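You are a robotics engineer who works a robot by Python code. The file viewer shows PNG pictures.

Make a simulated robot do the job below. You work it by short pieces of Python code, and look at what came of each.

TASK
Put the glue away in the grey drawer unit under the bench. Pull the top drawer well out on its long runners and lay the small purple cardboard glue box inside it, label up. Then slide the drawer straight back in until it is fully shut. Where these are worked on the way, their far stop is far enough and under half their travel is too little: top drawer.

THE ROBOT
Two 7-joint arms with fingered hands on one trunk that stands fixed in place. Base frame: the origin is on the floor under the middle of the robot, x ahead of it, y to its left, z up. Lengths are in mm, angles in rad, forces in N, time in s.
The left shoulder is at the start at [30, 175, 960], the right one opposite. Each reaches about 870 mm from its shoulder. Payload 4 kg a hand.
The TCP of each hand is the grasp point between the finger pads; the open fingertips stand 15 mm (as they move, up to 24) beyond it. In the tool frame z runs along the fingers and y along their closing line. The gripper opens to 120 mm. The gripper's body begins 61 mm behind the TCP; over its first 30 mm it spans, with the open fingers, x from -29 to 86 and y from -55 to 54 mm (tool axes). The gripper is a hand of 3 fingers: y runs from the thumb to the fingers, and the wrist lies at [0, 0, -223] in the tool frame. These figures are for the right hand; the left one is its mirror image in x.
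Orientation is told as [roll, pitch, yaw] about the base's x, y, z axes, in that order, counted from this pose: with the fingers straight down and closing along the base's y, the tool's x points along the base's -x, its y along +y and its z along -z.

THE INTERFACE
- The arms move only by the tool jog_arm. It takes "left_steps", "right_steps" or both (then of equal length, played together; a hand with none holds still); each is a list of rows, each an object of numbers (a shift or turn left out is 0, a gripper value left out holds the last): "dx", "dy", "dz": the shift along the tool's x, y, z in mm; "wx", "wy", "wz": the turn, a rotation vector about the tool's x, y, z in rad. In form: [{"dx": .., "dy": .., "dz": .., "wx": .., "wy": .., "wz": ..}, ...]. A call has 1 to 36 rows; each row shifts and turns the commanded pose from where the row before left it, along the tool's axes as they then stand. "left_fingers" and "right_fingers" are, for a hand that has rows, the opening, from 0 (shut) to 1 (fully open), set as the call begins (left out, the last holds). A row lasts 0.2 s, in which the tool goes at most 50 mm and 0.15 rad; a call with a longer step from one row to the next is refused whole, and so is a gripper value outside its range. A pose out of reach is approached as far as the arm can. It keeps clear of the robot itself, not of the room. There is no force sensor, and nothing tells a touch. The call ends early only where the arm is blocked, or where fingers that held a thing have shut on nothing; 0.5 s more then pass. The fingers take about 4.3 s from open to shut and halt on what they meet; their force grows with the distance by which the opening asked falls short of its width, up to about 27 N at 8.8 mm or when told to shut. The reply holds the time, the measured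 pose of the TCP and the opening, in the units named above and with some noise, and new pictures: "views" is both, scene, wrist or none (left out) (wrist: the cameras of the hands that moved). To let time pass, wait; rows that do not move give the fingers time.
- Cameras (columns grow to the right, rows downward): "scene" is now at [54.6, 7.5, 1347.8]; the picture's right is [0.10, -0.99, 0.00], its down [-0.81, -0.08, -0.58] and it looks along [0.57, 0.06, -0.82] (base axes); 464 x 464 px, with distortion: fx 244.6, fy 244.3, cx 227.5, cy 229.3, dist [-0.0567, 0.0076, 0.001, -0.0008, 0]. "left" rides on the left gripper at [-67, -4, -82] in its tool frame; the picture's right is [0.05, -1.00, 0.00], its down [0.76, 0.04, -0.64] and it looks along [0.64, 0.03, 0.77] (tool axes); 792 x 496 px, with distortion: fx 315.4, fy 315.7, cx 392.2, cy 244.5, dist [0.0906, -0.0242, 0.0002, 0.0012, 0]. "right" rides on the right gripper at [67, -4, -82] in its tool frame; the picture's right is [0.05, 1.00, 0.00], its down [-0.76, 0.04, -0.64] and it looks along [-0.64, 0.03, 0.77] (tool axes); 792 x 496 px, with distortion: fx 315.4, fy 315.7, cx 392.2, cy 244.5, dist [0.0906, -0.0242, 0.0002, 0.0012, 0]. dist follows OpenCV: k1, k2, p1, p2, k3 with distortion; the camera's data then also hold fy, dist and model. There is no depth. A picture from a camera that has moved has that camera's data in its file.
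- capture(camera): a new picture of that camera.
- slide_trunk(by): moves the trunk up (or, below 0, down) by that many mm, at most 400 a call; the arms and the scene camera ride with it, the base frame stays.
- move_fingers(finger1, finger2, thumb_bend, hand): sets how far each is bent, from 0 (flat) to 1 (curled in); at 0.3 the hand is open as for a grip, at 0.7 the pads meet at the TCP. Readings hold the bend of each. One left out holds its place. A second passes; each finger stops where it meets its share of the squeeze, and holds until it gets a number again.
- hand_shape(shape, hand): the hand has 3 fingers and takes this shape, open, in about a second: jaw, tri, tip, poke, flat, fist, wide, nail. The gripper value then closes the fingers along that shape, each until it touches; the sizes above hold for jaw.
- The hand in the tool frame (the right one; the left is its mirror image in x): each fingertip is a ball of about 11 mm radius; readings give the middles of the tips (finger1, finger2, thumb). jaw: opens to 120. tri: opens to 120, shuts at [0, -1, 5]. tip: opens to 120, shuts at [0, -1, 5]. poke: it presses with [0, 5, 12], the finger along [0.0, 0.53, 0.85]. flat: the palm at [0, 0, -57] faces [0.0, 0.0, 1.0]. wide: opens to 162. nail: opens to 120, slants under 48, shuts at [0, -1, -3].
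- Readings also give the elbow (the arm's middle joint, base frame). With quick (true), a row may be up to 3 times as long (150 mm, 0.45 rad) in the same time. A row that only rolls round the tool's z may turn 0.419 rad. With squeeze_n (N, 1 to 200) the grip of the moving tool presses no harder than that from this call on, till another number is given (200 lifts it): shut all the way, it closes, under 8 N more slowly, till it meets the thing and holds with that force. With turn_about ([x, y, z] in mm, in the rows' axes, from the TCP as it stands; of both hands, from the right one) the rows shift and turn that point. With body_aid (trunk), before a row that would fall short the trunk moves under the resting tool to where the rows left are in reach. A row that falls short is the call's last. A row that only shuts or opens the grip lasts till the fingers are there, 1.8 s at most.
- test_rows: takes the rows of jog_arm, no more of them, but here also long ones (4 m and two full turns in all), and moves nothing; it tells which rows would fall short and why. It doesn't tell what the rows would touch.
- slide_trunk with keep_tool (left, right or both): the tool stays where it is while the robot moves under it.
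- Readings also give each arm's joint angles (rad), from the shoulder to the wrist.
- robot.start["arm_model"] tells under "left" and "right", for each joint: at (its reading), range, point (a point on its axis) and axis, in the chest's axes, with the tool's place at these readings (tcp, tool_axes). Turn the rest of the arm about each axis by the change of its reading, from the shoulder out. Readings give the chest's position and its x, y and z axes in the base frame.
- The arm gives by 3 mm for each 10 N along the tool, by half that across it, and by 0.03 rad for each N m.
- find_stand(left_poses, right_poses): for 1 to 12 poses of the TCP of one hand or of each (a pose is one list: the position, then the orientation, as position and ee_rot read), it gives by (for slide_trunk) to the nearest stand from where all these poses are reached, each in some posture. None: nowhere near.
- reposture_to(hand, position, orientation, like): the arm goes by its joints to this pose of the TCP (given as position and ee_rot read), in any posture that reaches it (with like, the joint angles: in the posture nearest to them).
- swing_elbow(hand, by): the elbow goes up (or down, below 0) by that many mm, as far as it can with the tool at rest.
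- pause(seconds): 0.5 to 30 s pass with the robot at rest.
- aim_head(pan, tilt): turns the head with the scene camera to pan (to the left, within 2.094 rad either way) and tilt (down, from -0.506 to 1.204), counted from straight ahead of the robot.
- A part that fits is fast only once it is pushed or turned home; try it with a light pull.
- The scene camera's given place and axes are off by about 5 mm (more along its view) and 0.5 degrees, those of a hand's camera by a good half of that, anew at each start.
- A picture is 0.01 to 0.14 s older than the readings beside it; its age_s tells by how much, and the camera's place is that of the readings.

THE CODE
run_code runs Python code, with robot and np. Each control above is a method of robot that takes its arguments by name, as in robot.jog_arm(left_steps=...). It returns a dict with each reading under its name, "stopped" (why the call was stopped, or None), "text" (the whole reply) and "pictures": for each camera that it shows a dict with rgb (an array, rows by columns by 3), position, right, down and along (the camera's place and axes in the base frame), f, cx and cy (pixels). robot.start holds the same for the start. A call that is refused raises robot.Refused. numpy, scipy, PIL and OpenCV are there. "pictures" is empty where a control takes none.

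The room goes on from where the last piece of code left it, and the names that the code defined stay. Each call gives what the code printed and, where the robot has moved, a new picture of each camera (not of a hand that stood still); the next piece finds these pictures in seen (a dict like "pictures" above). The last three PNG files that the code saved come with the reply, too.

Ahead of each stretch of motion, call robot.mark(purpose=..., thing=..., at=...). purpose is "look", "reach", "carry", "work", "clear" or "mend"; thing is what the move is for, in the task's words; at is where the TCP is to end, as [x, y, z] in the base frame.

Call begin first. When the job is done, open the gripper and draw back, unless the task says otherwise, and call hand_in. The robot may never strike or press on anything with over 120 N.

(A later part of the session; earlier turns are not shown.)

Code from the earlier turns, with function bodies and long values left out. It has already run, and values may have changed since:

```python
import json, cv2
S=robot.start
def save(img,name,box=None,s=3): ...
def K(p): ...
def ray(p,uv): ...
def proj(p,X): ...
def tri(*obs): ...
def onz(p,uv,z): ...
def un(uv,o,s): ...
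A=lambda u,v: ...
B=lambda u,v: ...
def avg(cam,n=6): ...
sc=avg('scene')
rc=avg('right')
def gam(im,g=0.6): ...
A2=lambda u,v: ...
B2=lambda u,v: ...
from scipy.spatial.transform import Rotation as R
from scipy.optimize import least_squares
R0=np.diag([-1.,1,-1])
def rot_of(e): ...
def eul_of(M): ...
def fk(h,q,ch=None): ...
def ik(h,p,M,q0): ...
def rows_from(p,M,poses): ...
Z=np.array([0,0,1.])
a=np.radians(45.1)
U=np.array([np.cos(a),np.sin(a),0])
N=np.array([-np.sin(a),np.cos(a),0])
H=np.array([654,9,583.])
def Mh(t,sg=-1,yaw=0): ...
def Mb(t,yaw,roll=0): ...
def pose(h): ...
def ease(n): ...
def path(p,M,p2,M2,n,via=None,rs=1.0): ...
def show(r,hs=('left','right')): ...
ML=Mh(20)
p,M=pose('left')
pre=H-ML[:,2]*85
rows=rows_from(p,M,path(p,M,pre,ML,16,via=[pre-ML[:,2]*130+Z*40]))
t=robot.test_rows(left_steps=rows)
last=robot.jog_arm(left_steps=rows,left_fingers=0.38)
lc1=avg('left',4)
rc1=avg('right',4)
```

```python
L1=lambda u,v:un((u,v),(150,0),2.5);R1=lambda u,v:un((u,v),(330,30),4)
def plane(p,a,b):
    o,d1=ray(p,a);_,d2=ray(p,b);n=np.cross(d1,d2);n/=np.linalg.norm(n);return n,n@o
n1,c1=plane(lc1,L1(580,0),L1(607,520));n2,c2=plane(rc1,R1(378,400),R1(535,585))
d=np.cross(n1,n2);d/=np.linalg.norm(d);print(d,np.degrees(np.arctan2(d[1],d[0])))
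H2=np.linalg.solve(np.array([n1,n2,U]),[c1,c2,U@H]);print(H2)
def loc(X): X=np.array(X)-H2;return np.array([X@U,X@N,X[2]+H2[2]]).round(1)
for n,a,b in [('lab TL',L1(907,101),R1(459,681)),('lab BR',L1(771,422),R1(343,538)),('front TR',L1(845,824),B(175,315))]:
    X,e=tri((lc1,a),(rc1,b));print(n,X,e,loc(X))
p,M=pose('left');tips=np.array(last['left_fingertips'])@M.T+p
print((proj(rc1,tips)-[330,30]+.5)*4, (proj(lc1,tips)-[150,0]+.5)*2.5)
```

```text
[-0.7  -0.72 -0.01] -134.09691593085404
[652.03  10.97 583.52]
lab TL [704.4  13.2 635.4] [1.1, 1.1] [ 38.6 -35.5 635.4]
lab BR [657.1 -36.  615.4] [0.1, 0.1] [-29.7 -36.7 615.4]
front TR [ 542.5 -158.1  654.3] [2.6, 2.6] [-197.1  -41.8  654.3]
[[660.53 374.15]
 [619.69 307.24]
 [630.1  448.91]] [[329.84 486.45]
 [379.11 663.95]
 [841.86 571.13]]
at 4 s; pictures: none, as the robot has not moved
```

```python
a=np.radians(45.3); U=np.array([np.cos(a),np.sin(a),0]); N=np.array([-np.sin(a),np.cos(a),0]); ML=Mh(20)
G=H2+ML[:,2]*7
p,M=pose('left')
robot.mark(purpose='reach',thing='top drawer handle',at=G.tolist())
last=robot.jog_arm(left_steps=rows_from(p,M,path(p,M,G,ML,6)),left_fingers=0.2);show(last,['left'])
if not last['stopped']:
    last=robot.jog_arm(left_steps=[{}],left_fingers=0.0);show(last,['left'])
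rc2=avg('right',3)
save(gam(rc2['rgb'],.8),'b.png',(360,70,540,230),6)
```

```text
t 5.4 stopped None chest [-0.4, -0.2, 960.5]
left [656.7, 5.8, 581.6] [-1.215, 0.002, 0.791] gap 24.2 [0.65, 0.65, 0.63] [[-14.8, 19.3, 3.1], [15.3, 20.4, 3.3], [-0.1, -20.1, 0.4]] [0.752, 1.855, 1.018, 1.229, 0.318, 0.045, 0.813] [278.9, 317.7, 790.1]
t 7.1 stopped None chest [2.3, 0.2, 959.4]
left [656.5, 6.1, 579.5] [-1.214, 0.001, 0.793] gap 4.2 [0.77, 0.77, 0.84] [[-16.2, 5.0, 1.6], [15.5, 5.1, 2.3], [0.3, -4.0, -4.3]] [0.754, 1.862, 1.019, 1.222, 0.316, 0.047, 0.81] [281.1, 316.7, 787.1]
at 7 s; pictures: scene, left, b.png
```

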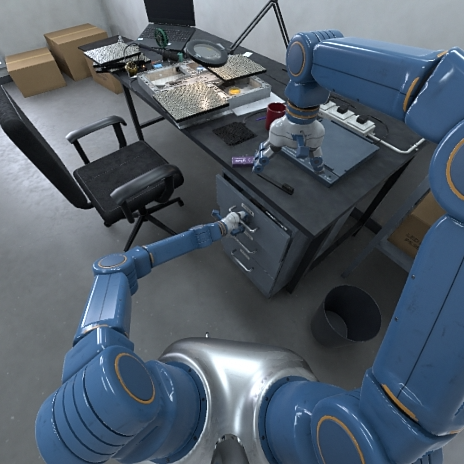

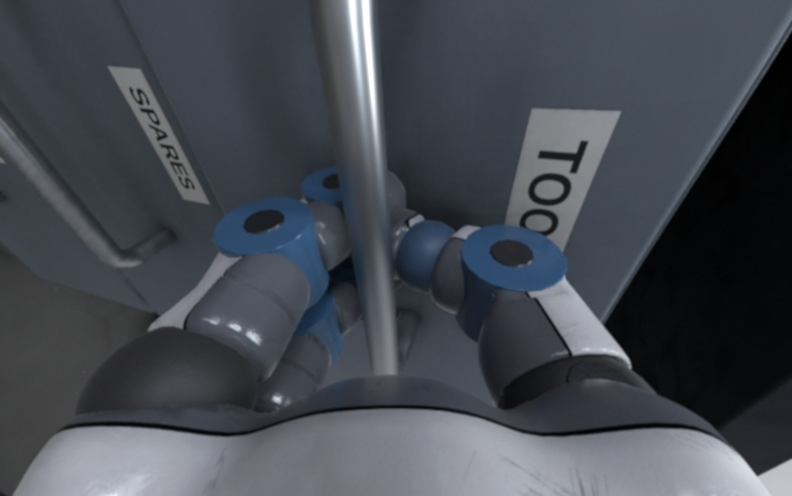

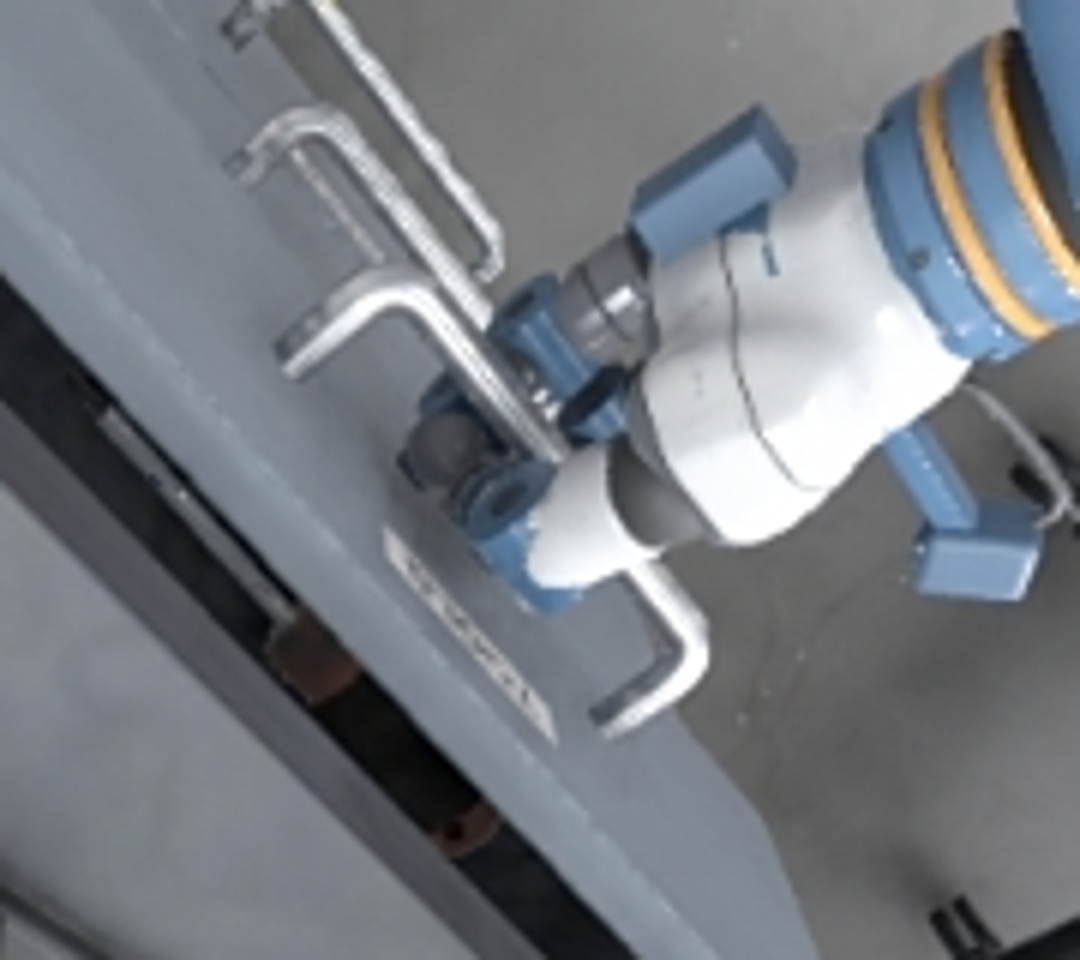

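```python
for z in (0,20): print(loc(onz(sc,un((665,615),(200,120),5),z)),loc(onz(sc,un((345,890),(200,120),5),z)))
R2=lambda u,v:un((u,v),(360,70),6)
print('bar now',loc(onz(rc2,R2(455,335),583.5)),loc(onz(rc2,R2(670,605),583.5)))
```

```text
[-210.2 -647.2    0. ] [-202.4  -60.8    0. ]
[-213.4 -631.4   20. ] [-205.7  -53.7   20. ]
bar now [-45.   14.  583.5] [ 53.   13.6 583.5]
at 7 s; pictures: none, as the robot has not moved
```

```python
robot.mark(purpose='work',thing='top drawer',at=(G+N*325).tolist())
last=robot.jog_arm(left_steps=rows_from(G,ML,path(G,ML,G+N*235,ML,14)));show(last,['left']);print(loc(last['left_position']))
rc3=avg('right',3)
save(gam(rc3['rgb'],.7),'b.png',(280,0,700,330),3)
```

```text
t 10.2 stopped None chest [2.4, 0.6, 959.4]
left [490.2, 171.0, 579.4] [-1.216, 0.002, 0.797] gap 2.9 [0.75, 0.75, 0.83] [[-15.0, 5.9, 3.7], [15.4, 6.3, 3.6], [-0.4, -1.8, -4.2]] [1.4, 1.63, 0.883, 1.792, 0.241, 0.133, 0.702] [113.8, 461.9, 809.7]
[ -0.1 227.6 579.4]
at 10 s; pictures: scene, left, b.png
```

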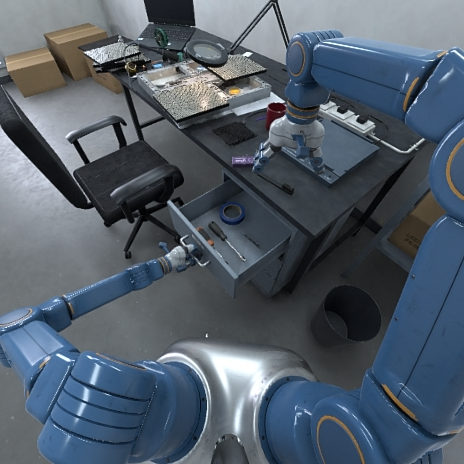

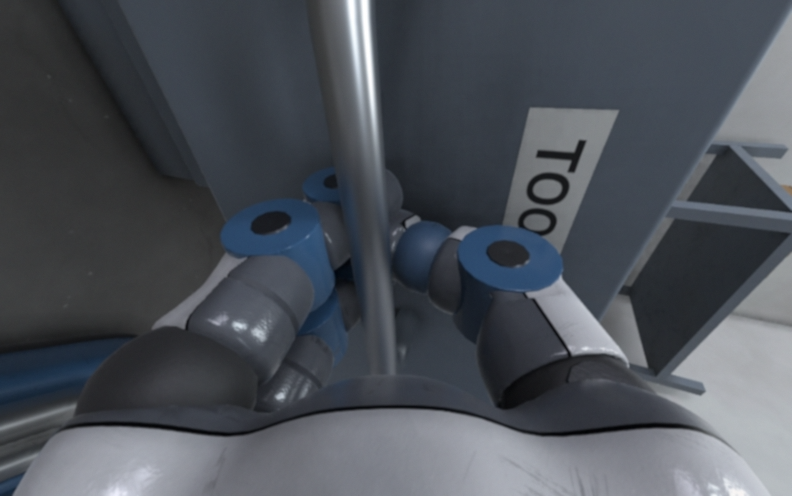

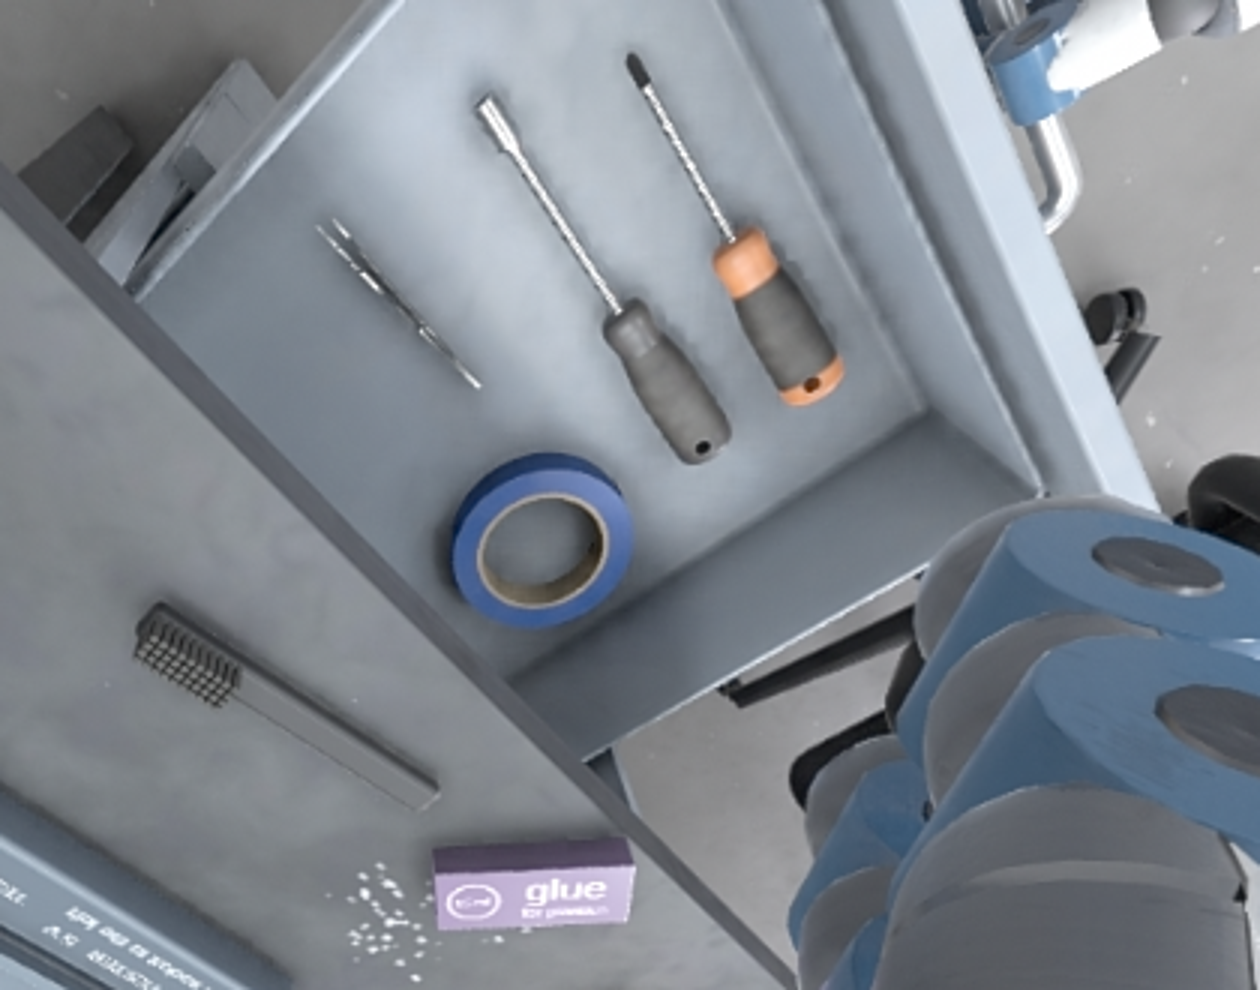

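```python
sc3=avg('scene',5)
save(gam(sc3['rgb'],.6),'a.png',(160,160,310,310),7)
```

```text
at 10 s; pictures: a.png
```

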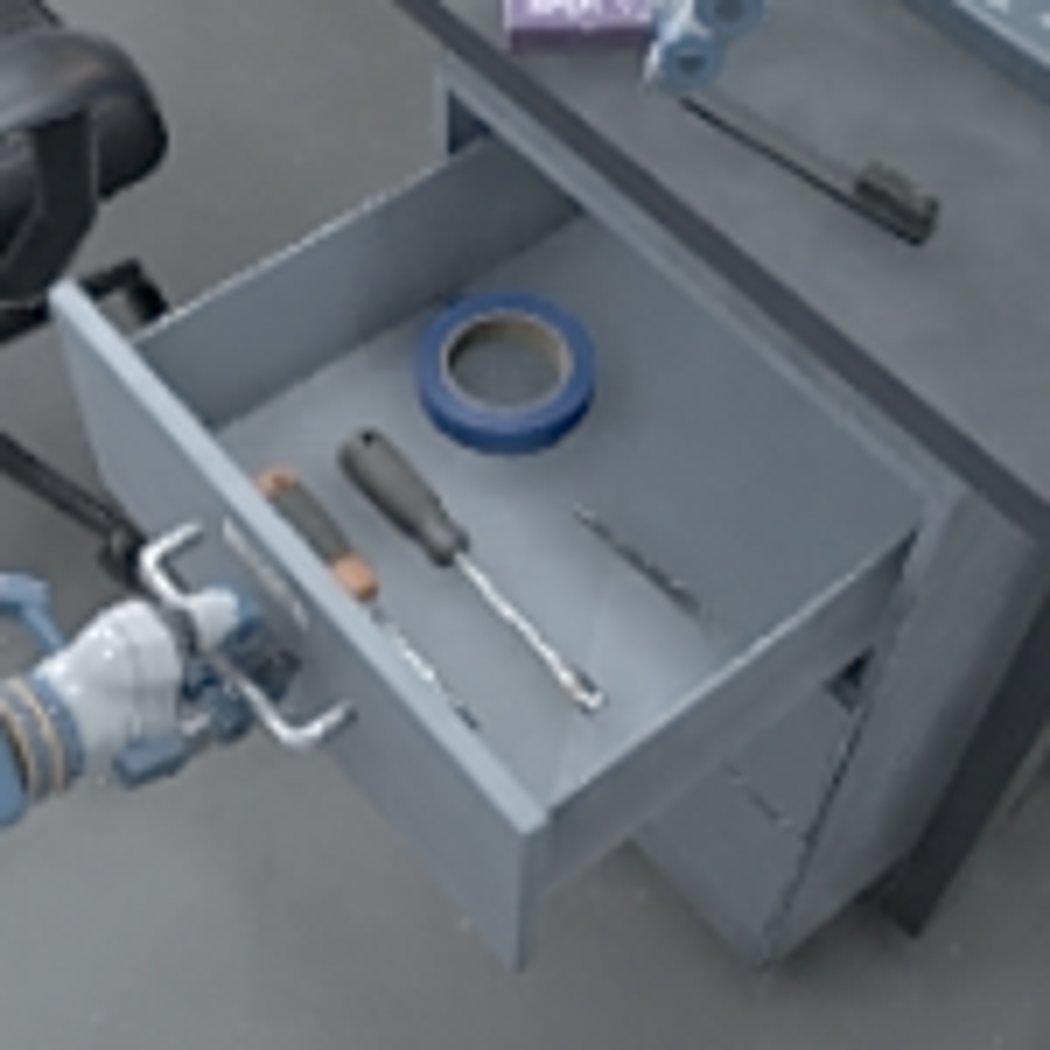

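```python
S3=lambda u,v:un((u,v),(160,160),7);R3=lambda u,v:un((u,v),(280,0),3)
for n,a_,b_ in [('nut tip',S3(597,703),R3(484,102)),('phil tip',S3(476,723),R3(632,56)),('hole',S3(368,437),R3(702,447)),('tweez end',S3(575,508),R3(480,387)),('tape c',S3(506,360),R3(543,551)),('wall FL',S3(135,338),R3(1042,495)),('shaft',S3(460,556),R3(618,310))]:
    X,e=tri((sc3,a_),(rc3,b_));print(n,X,e,loc(X))
for z in (525,540):
  print(z,'floor corner',loc(onz(rc3,R3(928,408),z)),loc(onz(rc3,R3(510,680),z)),'tw',loc(onz(rc3,R3(480,387),z)),loc(onz(rc3,R3(325,222),z)))
for z in (610,625):
  print(z,'Lwall',loc(onz(rc3,R3(1042,495),z)),loc(onz(rc3,R3(590,760),z)),'Rwall',loc(onz(rc3,R3(135,292),z)),loc(onz(rc3,R3(390,0),z)))
print('cab corner',loc(onz(rc3,R3(637,815),660)))
for z in (740,750): print('bench',loc(onz(rc3,(238,25),z)),loc(onz(rc3,(545,332),z)))
```

```text
nut tip [509.3 -12.3 503.6] [1.8, 1.8] [-116.9   85.1  503.6]
phil tip [489.   53.1 506.4] [1.9, 1.9] [-84.7 145.5 506.4]
hole [660.5 135.2 530.6] [2.2, 2.2] [ 94.3  81.4 530.6]
tweez end [645.    8.9 495.6] [2.0, 2.0] [ -6.4   3.5 495.6]
tape c [733.3  59.4 524.7] [2.8, 2.8] [ 91.6 -23.7 524.7]
wall FL [634.5 252.8 638. ] [1.3, 1.3] [159.6 182.6 638. ]
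shaft [595.5  73.9 509.6] [2.9, 2.9] [  5.   84.4 509.6]
525 floor corner [164.2 182.  525. ] [164.2 -98.1 525. ] tw [-15.2   8.  525. ] [-133.4   -1.5  525. ]
540 floor corner [153.6 179.2 540. ] [153.7 -93.1 540. ] tw [-20.9  10.1 540. ] [-135.6    0.8  540. ]
610 Lwall [186.1 189.3 610. ] [190.  -69.3 610. ] Rwall [-182.3  -69.4  610. ] [-182.2   77.2  610. ]
625 Lwall [172.8 185.7 625. ] [176.6 -64.4 625. ] Rwall [-183.3  -64.3  625. ] [-183.2   77.3  625. ]
cab corner [200.7 -56.  660. ]
bench [-272.5  -37.2  740. ] [300.8 -38.7 740. ]
bench [-270.6  -33.5  750. ] [284.7 -35.  750. ]
at 10 s; pictures: none, as the robot has not moved
```

```python
robot.mark(purpose='work',thing='top drawer',at=(G+N*365).tolist())
s0=235
for s1,n in ((295,5),(332,3),(365,3)):
    last=robot.jog_arm(left_steps=rows_from(G+N*s0,ML,[(G+N*(s0+(s1-s0)*(i+1)/n),ML) for i in range(n)]));show(last,['left'])
    s0=s1;lag=(G+N*s1-last['left_position'])@N;print(loc(last['left_position']),lag)
    if last['stopped'] or lag>2.5 or last['left_finger_gap']>6 or last['left_bend'][2]<0.79: break
rc4=avg('right',3);sc4=avg('scene',4)
save(gam(rc4['rgb'],.7),'b.png',(280,0,700,330),3)
save(gam(sc4['rgb'],.6),'a.png',(130,150,310,330),6)
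```

```text
t 11.6 stopped None chest [1.8, 2.0, 959.7]
left [447.8, 214.4, 579.1] [-1.221, 0.002, 0.792] gap 2.9 [0.75, 0.75, 0.83] [[-15.0, 5.9, 3.7], [15.3, 7.2, 4.5], [-0.6, -1.2, -4.3]] [1.538, 1.562, 0.859, 1.843, 0.152, 0.236, 0.749] [65.2, 480.7, 827.7]
[  0.9 288.3 579.1] 0.16496006524209986
t 12.6 stopped None chest [1.9, 2.1, 959.7]
left [421.1, 240.0, 579.4] [-1.22, 0.002, 0.794] gap 2.6 [0.75, 0.75, 0.83] [[-15.0, 5.9, 3.7], [15.3, 7.2, 4.5], [-0.6, -1.2, -4.3]] [1.616, 1.517, 0.843, 1.859, 0.145, 0.307, 0.735] [41.2, 486.4, 837.2]
[  0.4 325.2 579.4] 0.17970972088431947
t 13.6 stopped None chest [2.1, 2.3, 959.7]
left [398.9, 262.5, 579.1] [-1.223, 0.002, 0.794] gap 2.3 [0.75, 0.75, 0.82] [[-16.4, 5.8, 4.8], [15.7, 6.1, 4.6], [-0.2, -2.0, -4.3]] [1.676, 1.484, 0.829, 1.859, 0.14, 0.379, 0.721] [25.3, 491.0, 849.3]
[  0.7 356.8 579.1] 1.5735805876675275
at 14 s; pictures: scene, left, b.png, a.png
```

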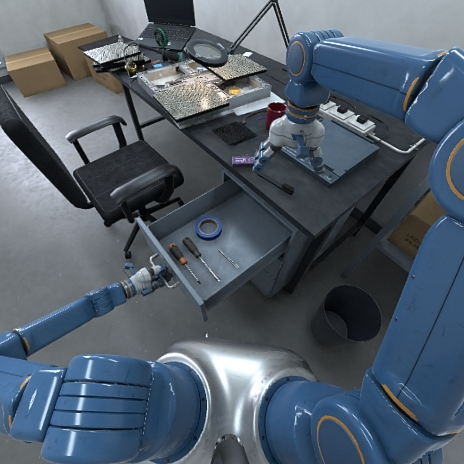

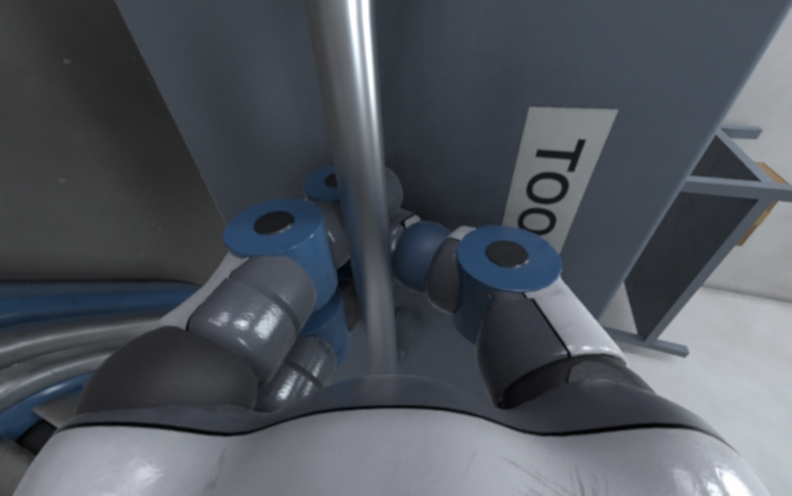

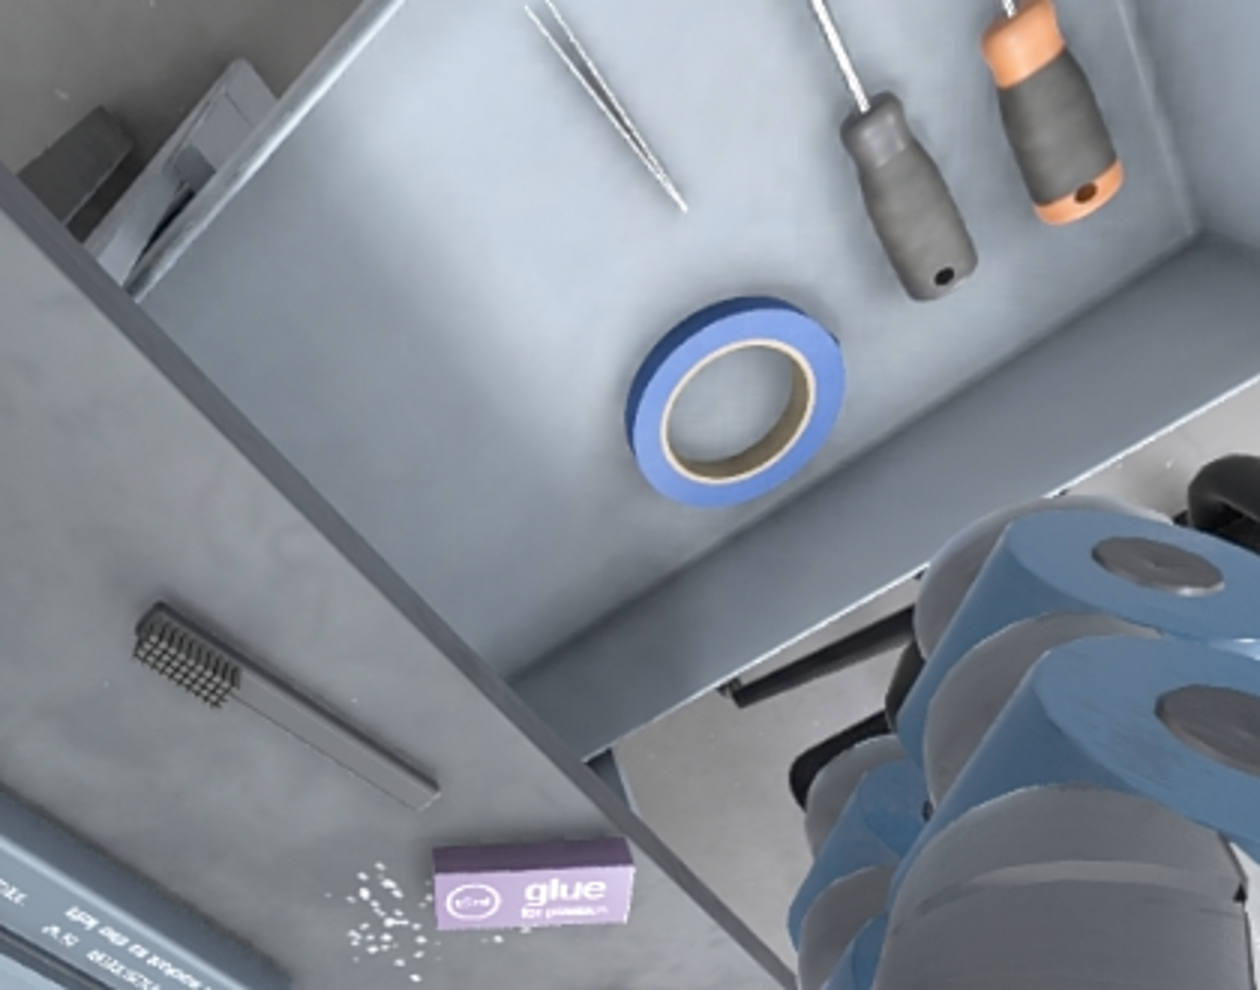

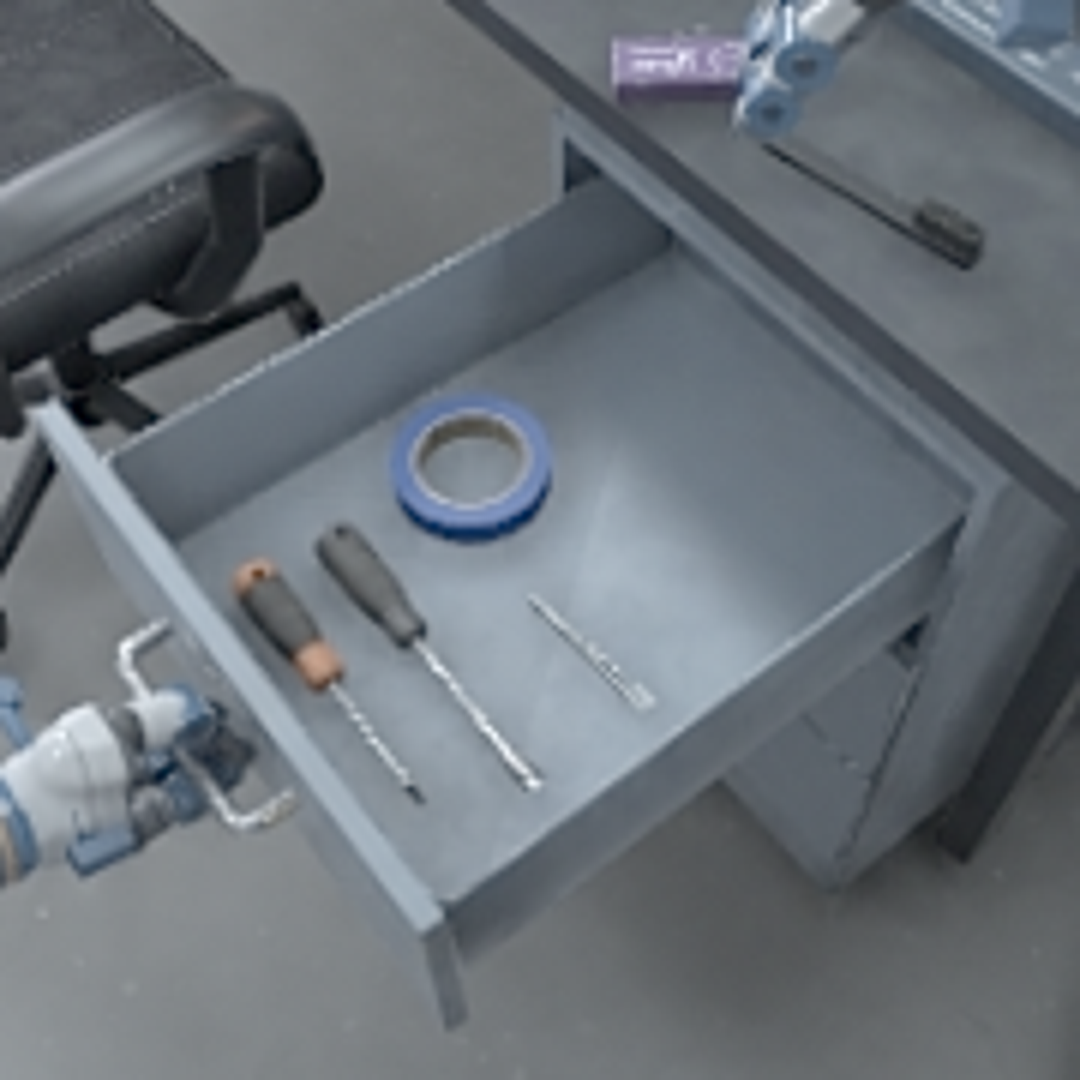

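```python
# floor by the drawer's own shift
rs=dict(rc4);rs['position']=rc4['position']-N*129.2
for n,a_,b_ in [('tweez',R3(480,387),R3(687,210)),('corner',R3(928,408),R3(1200,230)),('tape',R3(543,551),R3(739,409)),('hole',R3(702,447),R3(944,276))]:
    X,e=tri((rc3,a_),(rs,b_));print(n,loc(X+N*129.2),e)
# bench top edge from both hand cameras
from scipy.ndimage import map_coordinates,gaussian_filter1d
def edge(p,a,b,w=5,n=30):
    g=np.asarray(p['rgb'],float).mean(2);a=np.array(a,float);b=np.array(b,float);d=(b-a)/np.linalg.norm(b-a);nn=np.array([-d[1],d[0]]);ts=np.linspace(-w,w,20*w+1);off=[]
    ss=np.linspace(0,1,n)
    for s in ss:
        q=a+(b-a)*s+ts[:,None]*nn;v=map_coordinates(g,[q[:,1],q[:,0]],order=1);off.append(ts[np.argmax(abs(gaussian_filter1d(v,6,order=1,mode='nearest')))])
    k=np.polyfit(ss,off,1);return a+nn*k[1],b+nn*(k[0]+k[1]),np.std(off-np.polyval(k,ss))
e1=edge(lc1,(785,113),(752,157),6);e2=edge(rc,(250,37),(520,308),3);print(e1,e2)
n1,c1=plane(lc1,*e1[:2]);n2,c2=plane(rc,*e2[:2])
for uv in e1[:2]:
    o,d=ray(lc1,uv);X=o+d*(c2-n2@o)/(n2@d);print(loc(X))
```

```text
tweez [-10.9 135.9 515.1] [0.6, 0.6]
corner [173.2 313.5 513.1] [0.5, 0.5]
tape [ 88.1 107.8 537. ] [0.3, 0.3]
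hole [ 94.1 210.8 537.2] [1.0, 1.0]
(array([784.96, 112.97]), array([752.58, 157.43]), np.float64(0.06239800725072629)) (array([248.53,  38.47]), array([519.17, 308.82]), np.float64(0.3923889040647343))
[  8.1 -37.  745.9]
[-11.5 -36.9 745.8]
at 14 s; pictures: none, as the robot has not moved
```

```python
ZB=747.
c=[onz(rc,B2(*uv),ZB+17) for uv in [(818,230),(790,422),(162,445),(150,260)]];BC=np.mean(c,0)
d=c[0]-c[3]+c[1]-c[2];yawb=np.degrees(np.arctan2(d[1],d[0]))-90;print(c,BC,yawb)
TH=np.array([0,-57,5.]);FL=np.array([15,56,7.]);FH=np.array([-15,56,7.])
yp=(FL-TH)/np.linalg.norm(FL-TH);zp=Z-yp*yp[2];zp/=np.linalg.norm(zp);Q=np.stack([np.cross(yp,zp),yp,zp],1);PM=(FL+TH)/2
def gpose(C,t,yaw):
    M=Mb(t,yaw)@Q.T;return np.array(C,float)-M@PM,M
CH=np.array(last['chest position'])
for t in (36,38,40,42):
    pg,Mg=gpose([BC[0],BC[1],ZB+12.5],t,yawb);print(t,pg,ik('right',pg,Mg,last['right_joint angles']))
pg,Mg=gpose([BC[0],BC[1],ZB+12.5],40,yawb)
hd=np.array([np.cos(np.radians(yawb)),np.sin(np.radians(yawb)),0])
pre=pg-hd*30+Z*50
p,M=pose('right');ps=path(p,M,pre,Mg,12,via=[pre-hd*70+Z*90])
print(robot.test_rows(right_steps=rows_from(p,M,ps+path(pre,Mg,pg,Mg,4)))['text'])
```

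```text
[array([764.6,  72. , 764. ]), array([805.7,  78.3, 764. ]), array([817. , -12.6, 764. ]), array([776.4, -19.2, 764. ])] [790.93  29.63 764.  ] 7.229549380216
36 [793.53  29.35 768.76] (array([-0.25,  1.58,  0.05,  0.22, -0.53,  0.8 , -1.19]), np.float64(12.181900812636917))
38 [793.2   29.31 768.84] (array([-0.25,  1.58,  0.04,  0.23, -0.53,  0.77, -1.18]), np.float64(6.755714201095295))
40 [792.88  29.27 768.91] (array([-0.25,  1.59,  0.03,  0.23, -0.53,  0.74, -1.16]), np.float64(1.43353959498704))
42 [792.55  29.23 768.97] (array([-0.26,  1.49, -0.02,  0.46, -0.58,  0.6 , -1.06]), np.float64(0.025196741572952357))
every row is in reach
right fingertips at the last pose, as now bent (base frame): [[780.0, 100.0, 763.0], [803.0, 99.0, 782.0], [796.0, -42.0, 760.0]]
at 14 s; pictures: scene
```

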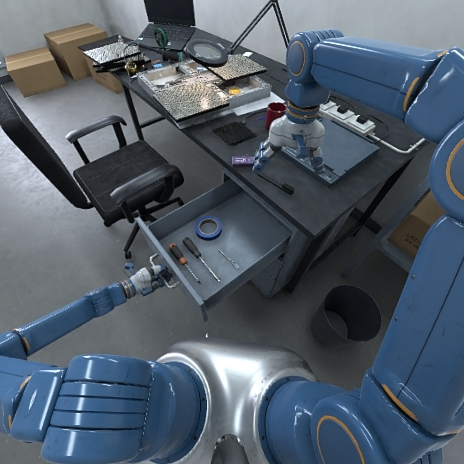

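```python
TILT=41.5
pg,Mg=gpose([BC[0],BC[1],ZB+12.5],TILT,yawb)
pre=pg-hd*25+Z*42
p,M=pose('right');ps=path(p,M,pre,Mg,12,via=[pre-hd*70+Z*90])
robot.mark(purpose='reach',thing='purple glue box',at=pg.tolist())
last=robot.jog_arm(right_steps=rows_from(p,M,ps));show(last);print(pre,eul_of(Mg))
rc5=avg('right',4);sc5=avg('scene',3)
print(proj(rc5,c))
save(gam(rc5['rgb'],.8)[::-1,::-1],'a.png',None,1.8)
```

```text
t 16.9 stopped None chest [2.1, 2.2, 959.7]
left [398.8, 262.5, 579.1] [-1.223, 0.002, 0.794] gap 2.3 [0.75, 0.75, 0.82] [[-16.4, 5.8, 4.8], [15.7, 6.1, 4.6], [-0.2, -2.0, -4.3]] [1.674, 1.484, 0.829, 1.859, 0.14, 0.38, 0.721] [25.3, 491.0, 849.3]
right [765.7, 26.7, 812.2] [0.135, -0.714, -0.054] gap 120.1 [0.3, 0.3, 0.3] [[14.8, 70.2, 5.0], [-14.9, 70.1, 5.3], [-0.2, -71.9, 3.0]] [-0.305, 1.243, -0.045, 0.82, -0.675, 0.517, -0.895] [341.1, -109.9, 1060.3]
[767.83  26.09 810.96] [ 0.13 -0.71 -0.05]
[[514.89  96.13]
 [487.89 148.47]
 [304.19 163.83]
 [263.87 119.26]]
at 17 s; pictures: scene, right, a.png
```

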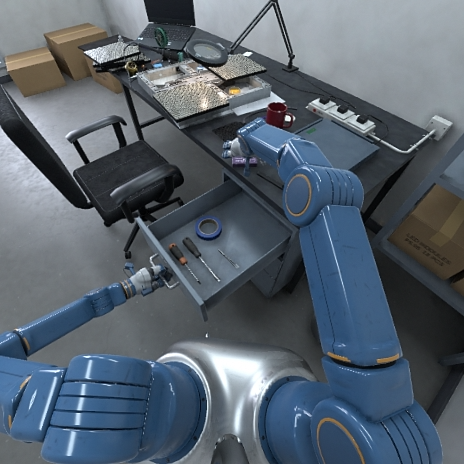

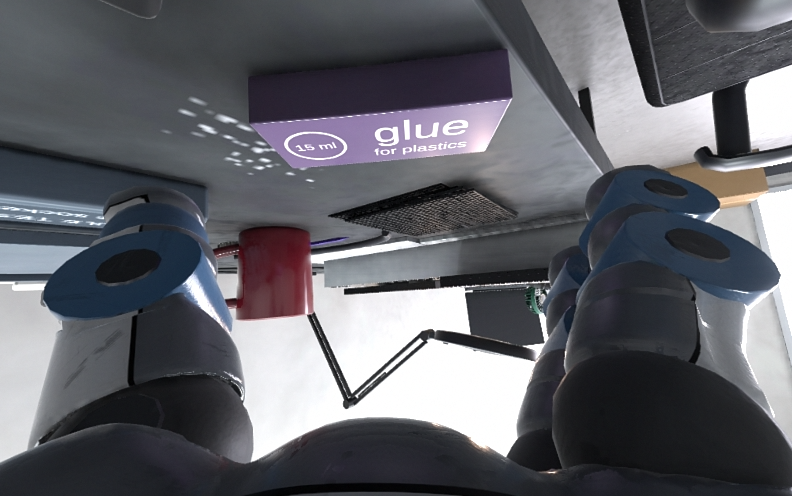

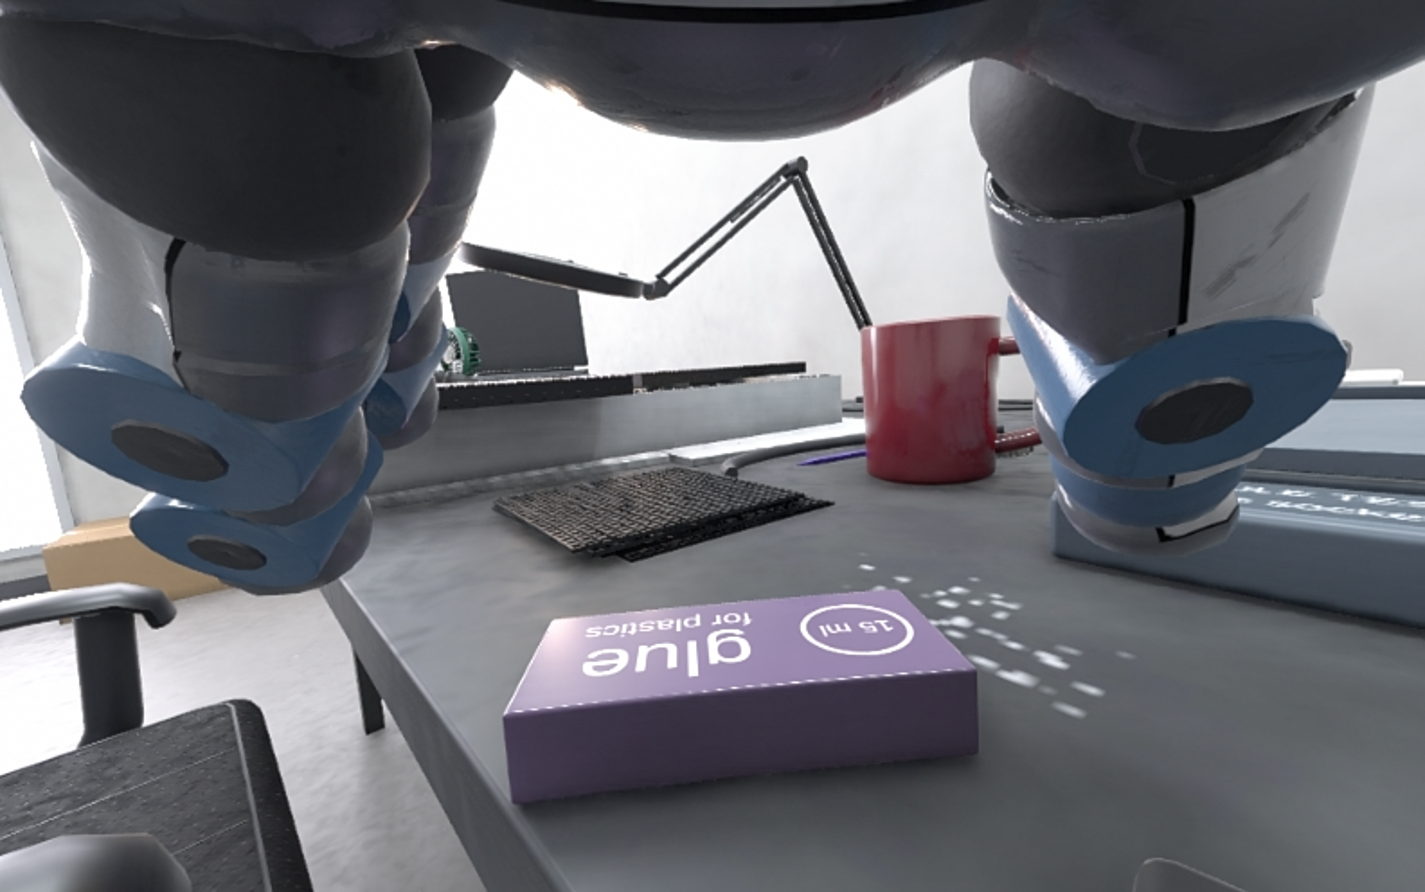

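```python
F5=lambda u,v:(791-((u+.5)/1.8-.5),495-((v+.5)/1.8-.5))
o5=[F5(503,715),F5(552,618),F5(900,589),F5(977,669),F5(513,804),F5(979,753)]
o0=[B2(*uv) for uv in [(818,230),(790,422),(162,445),(150,260),(793,140),(143,175)]]
for a_,b_ in zip(o5,o0): print(tri((rc5,a_),(rc,b_)))
def boxc(x):
    cx,cy,zb,yaw,L,W,Hh=x;e1=np.array([np.cos(yaw),np.sin(yaw),0]);e2=np.cross(Z,e1);C=np.array([cx,cy,zb])
    return np.array([C+e1*i*W/2+e2*j*L/2+Z*k*Hh for i,j,k in [(-1,1,1),(1,1,1),(1,-1,1),(-1,-1,1),(-1,1,0),(-1,-1,0)]])
s=least_squares(lambda x:np.r_[(proj(rc5,boxc(x))-o5).ravel(),(proj(rc,boxc(x))-o0).ravel()],[790,28,747,.13,92,41,17]);BX=s.x;print(BX,np.degrees(BX[3]),s.fun)
p,M=pose('right');print((rc5['position']-p)@M)
im=np.ascontiguousarray(gam(rc5['rgb'],.7).astype(np.uint8));im=cv2.resize(im,None,fx=2,fy=2)
rng=np.random.default_rng(0);sp=rng.normal(size=(1500,3));sp/=np.linalg.norm(sp,axis=1)[:,None]
for t in last['right_fingertips']:
    h=cv2.convexHull((proj(rc5,p+M@t+11*sp)*2+.5).astype(np.int32));cv2.polylines(im,[h],True,(255,255,0),1)
save(im[::-1,::-1],'a.png',None,1)
```

```text
(array([764.5,  71.4, 764.4]), [0.6, 0.6])
(array([802. ,  75.8, 767.3]), [0.8, 0.8])
(array([805.5, -15.5, 771.9]), [1.3, 1.3])
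(array([767.4, -21.2, 771.4]), [0.6, 0.6])
(array([778.4,  78.7, 733.8]), [0.7, 0.7])
(array([767.1, -20.9, 755.3]), [1.0, 1.0])
[782.1   25.01 752.76   0.14  89.36  39.37  17.35] 8.00514570763335 [ 0.49  0.49 -0.23 -0.48  0.99  0.47  0.12  0.36  0.96  0.79  0.06 -0.33 -1.45 -0.86 -1.6  -1.37 -1.52 -0.71 -0.96 -0.41 -1.98 -1.16 -1.22 -1.14]
[ 65.85  -5.84 -83.35]
at 17 s; pictures: a.png
```

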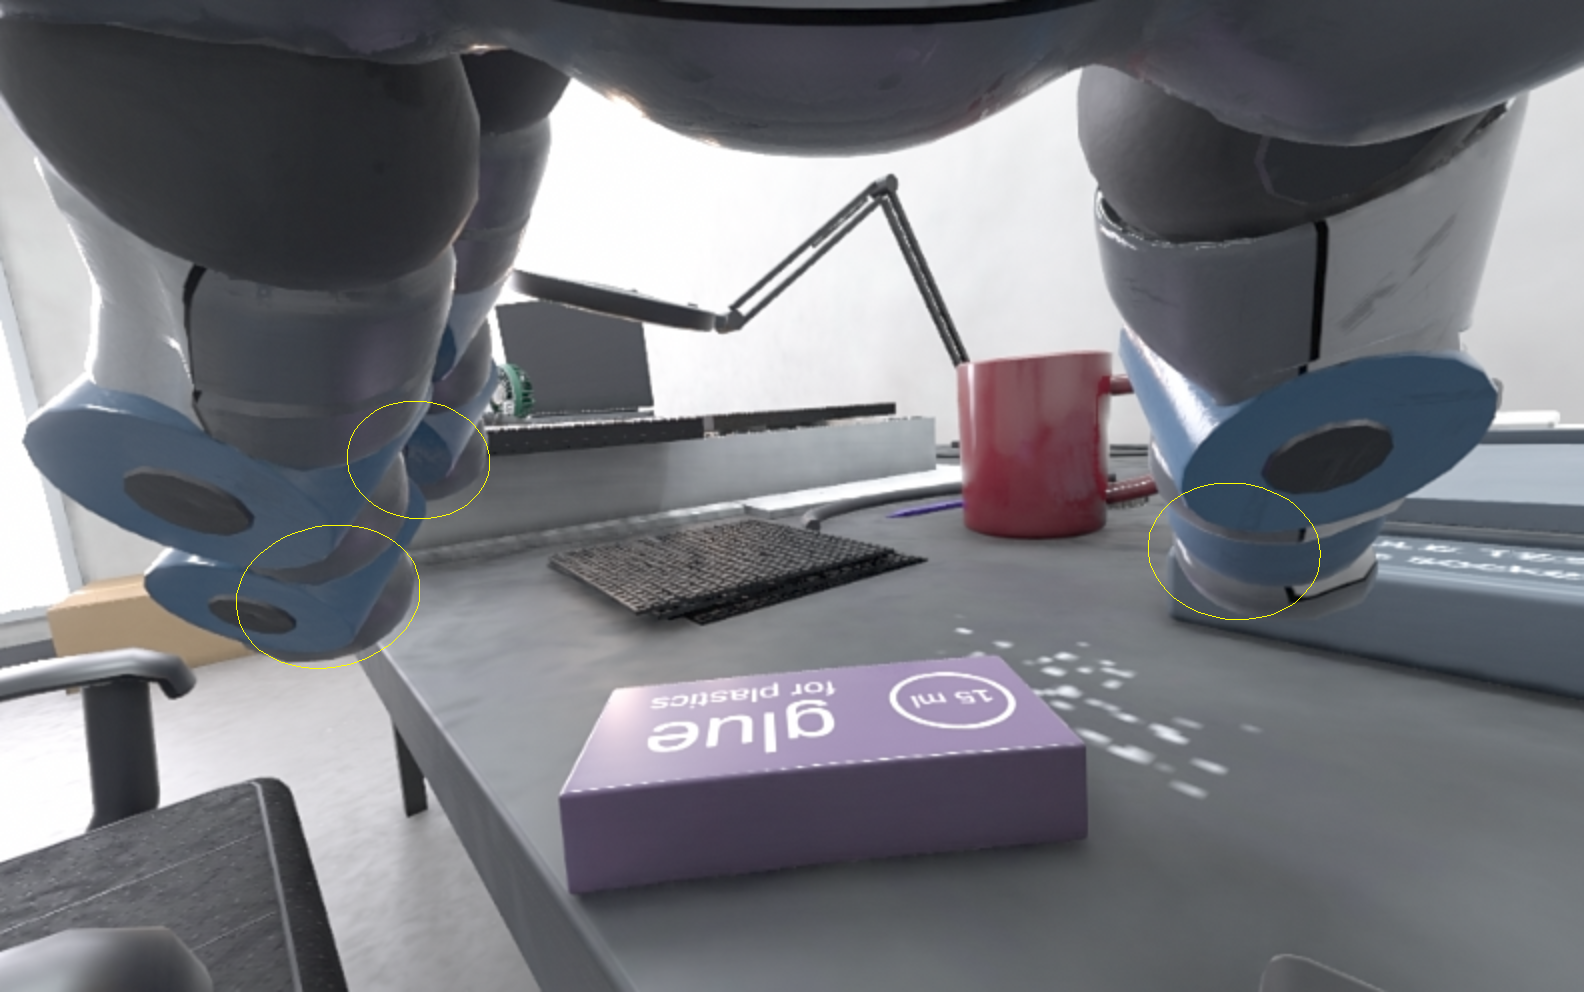

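```python
ZB=752.; yawb=8.0
pg,Mg=gpose([783,25.3,ZB+13.5],TILT,yawb)
p,M=pose('right')
robot.mark(purpose='reach',thing='purple glue box',at=pg.tolist())
last=robot.jog_arm(right_steps=rows_from(p,M,path(p,M,pg,Mg,5)),right_fingers=104/120);show(last,['right']);print(pg)
def tipsw(h='right'):
    p,M=pose(h);return np.array(last[h+'_fingertips'])@M.T+p
print(tipsw())
rc6=avg('right',4)
def overlay(pic,name,box=None):
    im=np.ascontiguousarray(gam(pic['rgb'],.6).astype(np.uint8));im=cv2.resize(im,None,fx=2,fy=2)
    for t in tipsw():
        h=cv2.convexHull((proj(pic,t+11*sp)*2+.5).astype(np.int32));cv2.polylines(im,[h],True,(255,255,0),1)
    if box is not None:
        for q in proj(pic,box): cv2.circle(im,tuple((q*2+.5).astype(int).tolist()),4,(255,0,0),1)
    save(im[::-1,::-1],name,None,1)
overlay(rc6,'a.png',boxc(BX))
```

```text
t 18.3 stopped None chest [2.2, 2.2, 959.7]
right [785.5, 25.1, 774.1] [0.134, -0.714, -0.031] gap 104.2 [0.36, 0.36, 0.35] [[14.4, 62.5, 4.9], [-15.2, 62.0, 5.0], [0.8, -64.0, 3.9]] [-0.246, 1.403, 0.021, 0.597, -0.654, 0.559, -1.018] [354.4, -102.6, 1009.1]
[784.72  24.94 774.96]
[[774.28  88.07 767.31]
 [796.73  86.89 786.57]
 [791.07 -38.01 764.19]]
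at 18 s; pictures: scene, right, a.png
```

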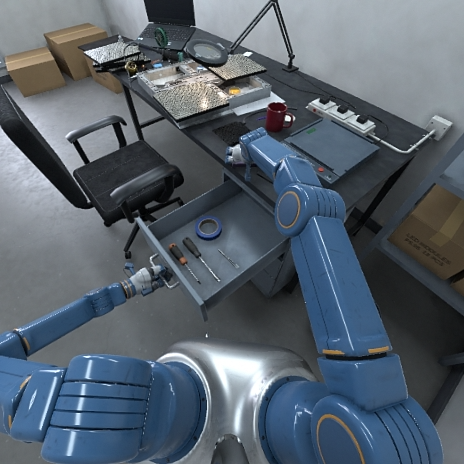

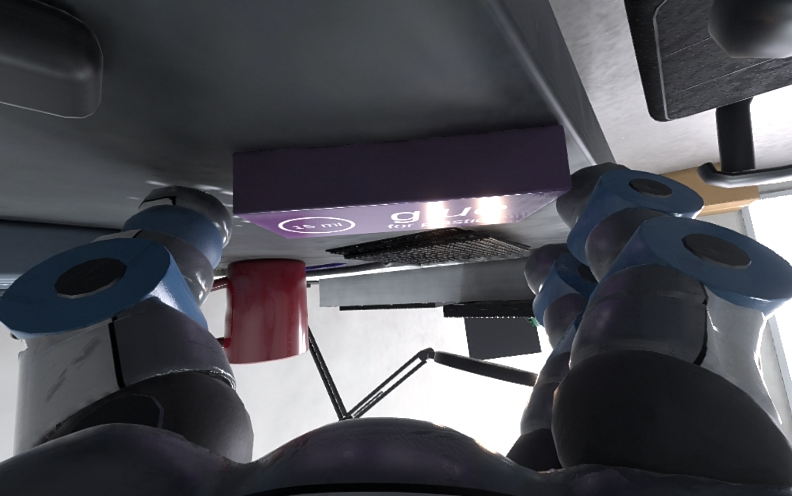

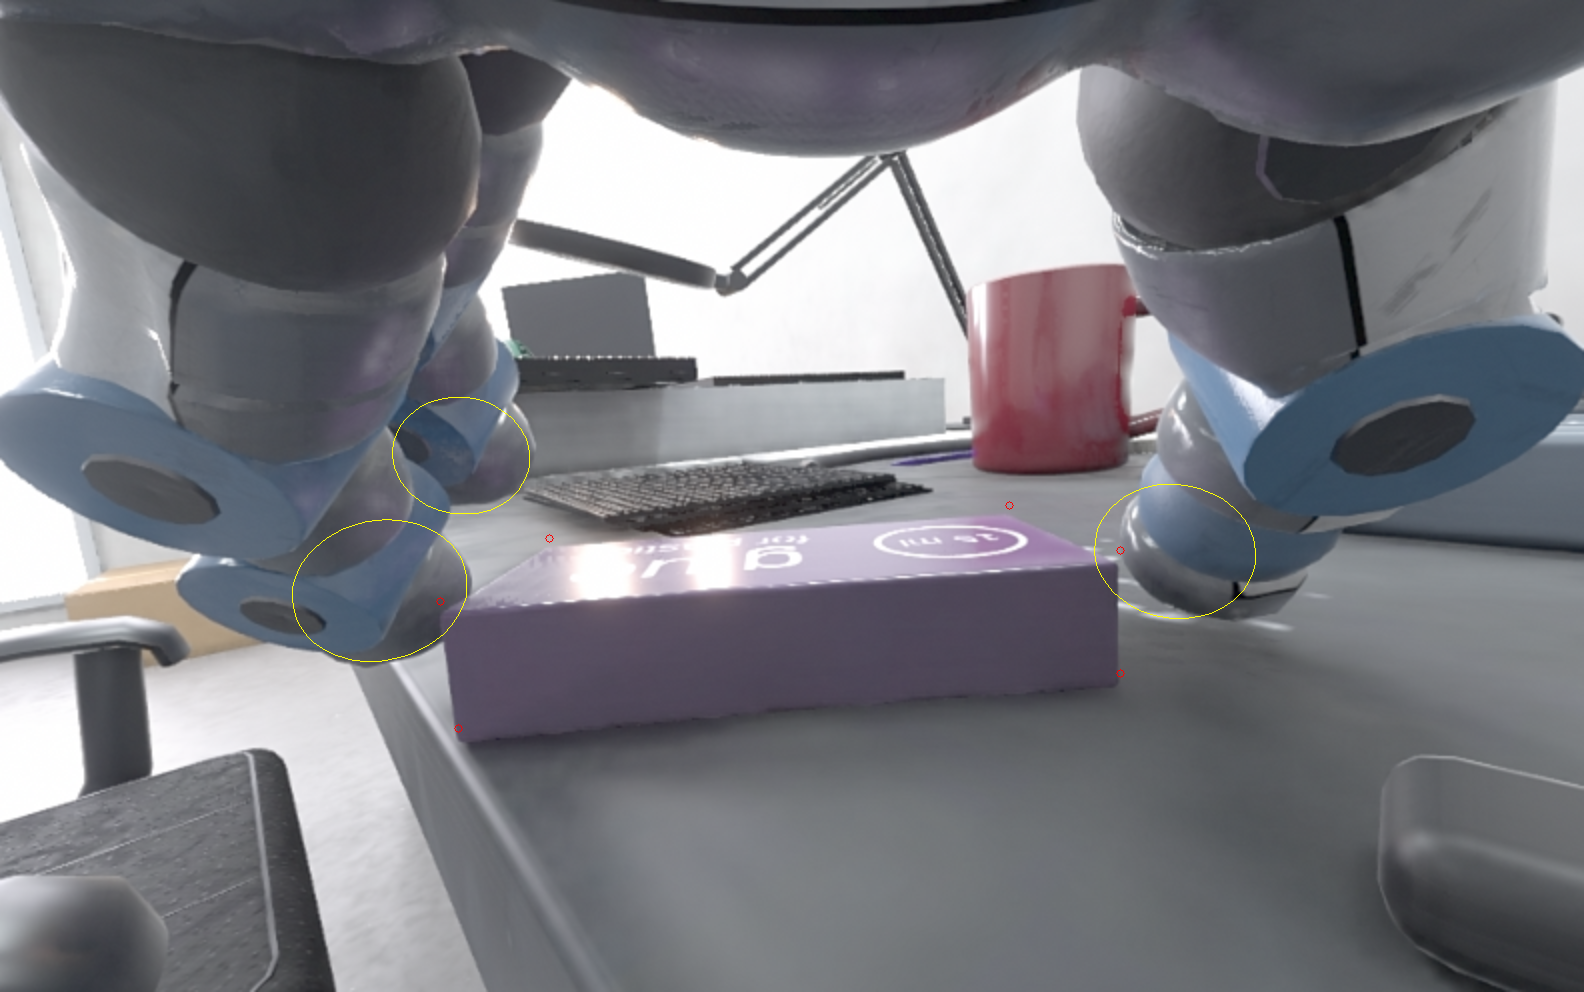

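```python
F6=lambda u,v:(791-((u+.5)/2-.5),495-((v+.5)/2-.5))
o6=[F6(442,612),F6(548,550),F6(1006,516),F6(1116,562),F6(459,742),F6(1118,685)]
s=least_squares(lambda x:np.r_[(proj(rc5,boxc(x))-o5).ravel(),(proj(rc6,boxc(x))-o6).ravel(),0.5*(proj(rc,boxc(x))-o0).ravel()],BX);print(s.x,np.degrees(s.x[3]),s.fun)
s2=least_squares(lambda x:(proj(rc6,boxc(np.r_[x[:4],90,x[4:]]))-o6).ravel(),np.r_[BX[:4],BX[5:]]);print(s2.x,np.degrees(s2.x[3]),s2.fun)
ps_=[robot.capture(camera='right') for i in range(3)];print([q['right_position'] for q in ps_])
p,M=pose('right');print((rc6['position']-p)@M)
```

```text
[787.5   25.69 748.77   0.14  93.74  40.87  18.31] 8.192673685804222 [ 1.47 -0.48  0.89 -1.46  1.24 -0.12  0.51  0.01  1.87 -0.65  0.43 -1.   -1.18 -0.63 -0.72  1.35 -0.97  1.14 -0.54  0.29 -1.37  0.94  0.25  0.46 -0.41 -0.17
 -0.49 -0.22 -1.54  0.22 -1.37  0.18 -0.75 -0.52 -1.49 -0.38]
[782.94  25.28 750.42   0.14  39.06  17.61] 8.264605705732704 [ 0.01 -1.18  0.26  0.93 -0.68  0.85 -0.13 -0.05 -0.24  0.09  0.64 -0.06]
Traceback (most recent call last):
  File "code20", line 6, in <module>
    ps_=[robot.capture(camera='right') for i in range(3)];print([q['right_position'] for q in ps_])
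                                                                 ~^^^^^^^^^^^^^^^^^^
KeyError: 'right_position'
at 18 s; pictures: none, as the robot has not moved
```

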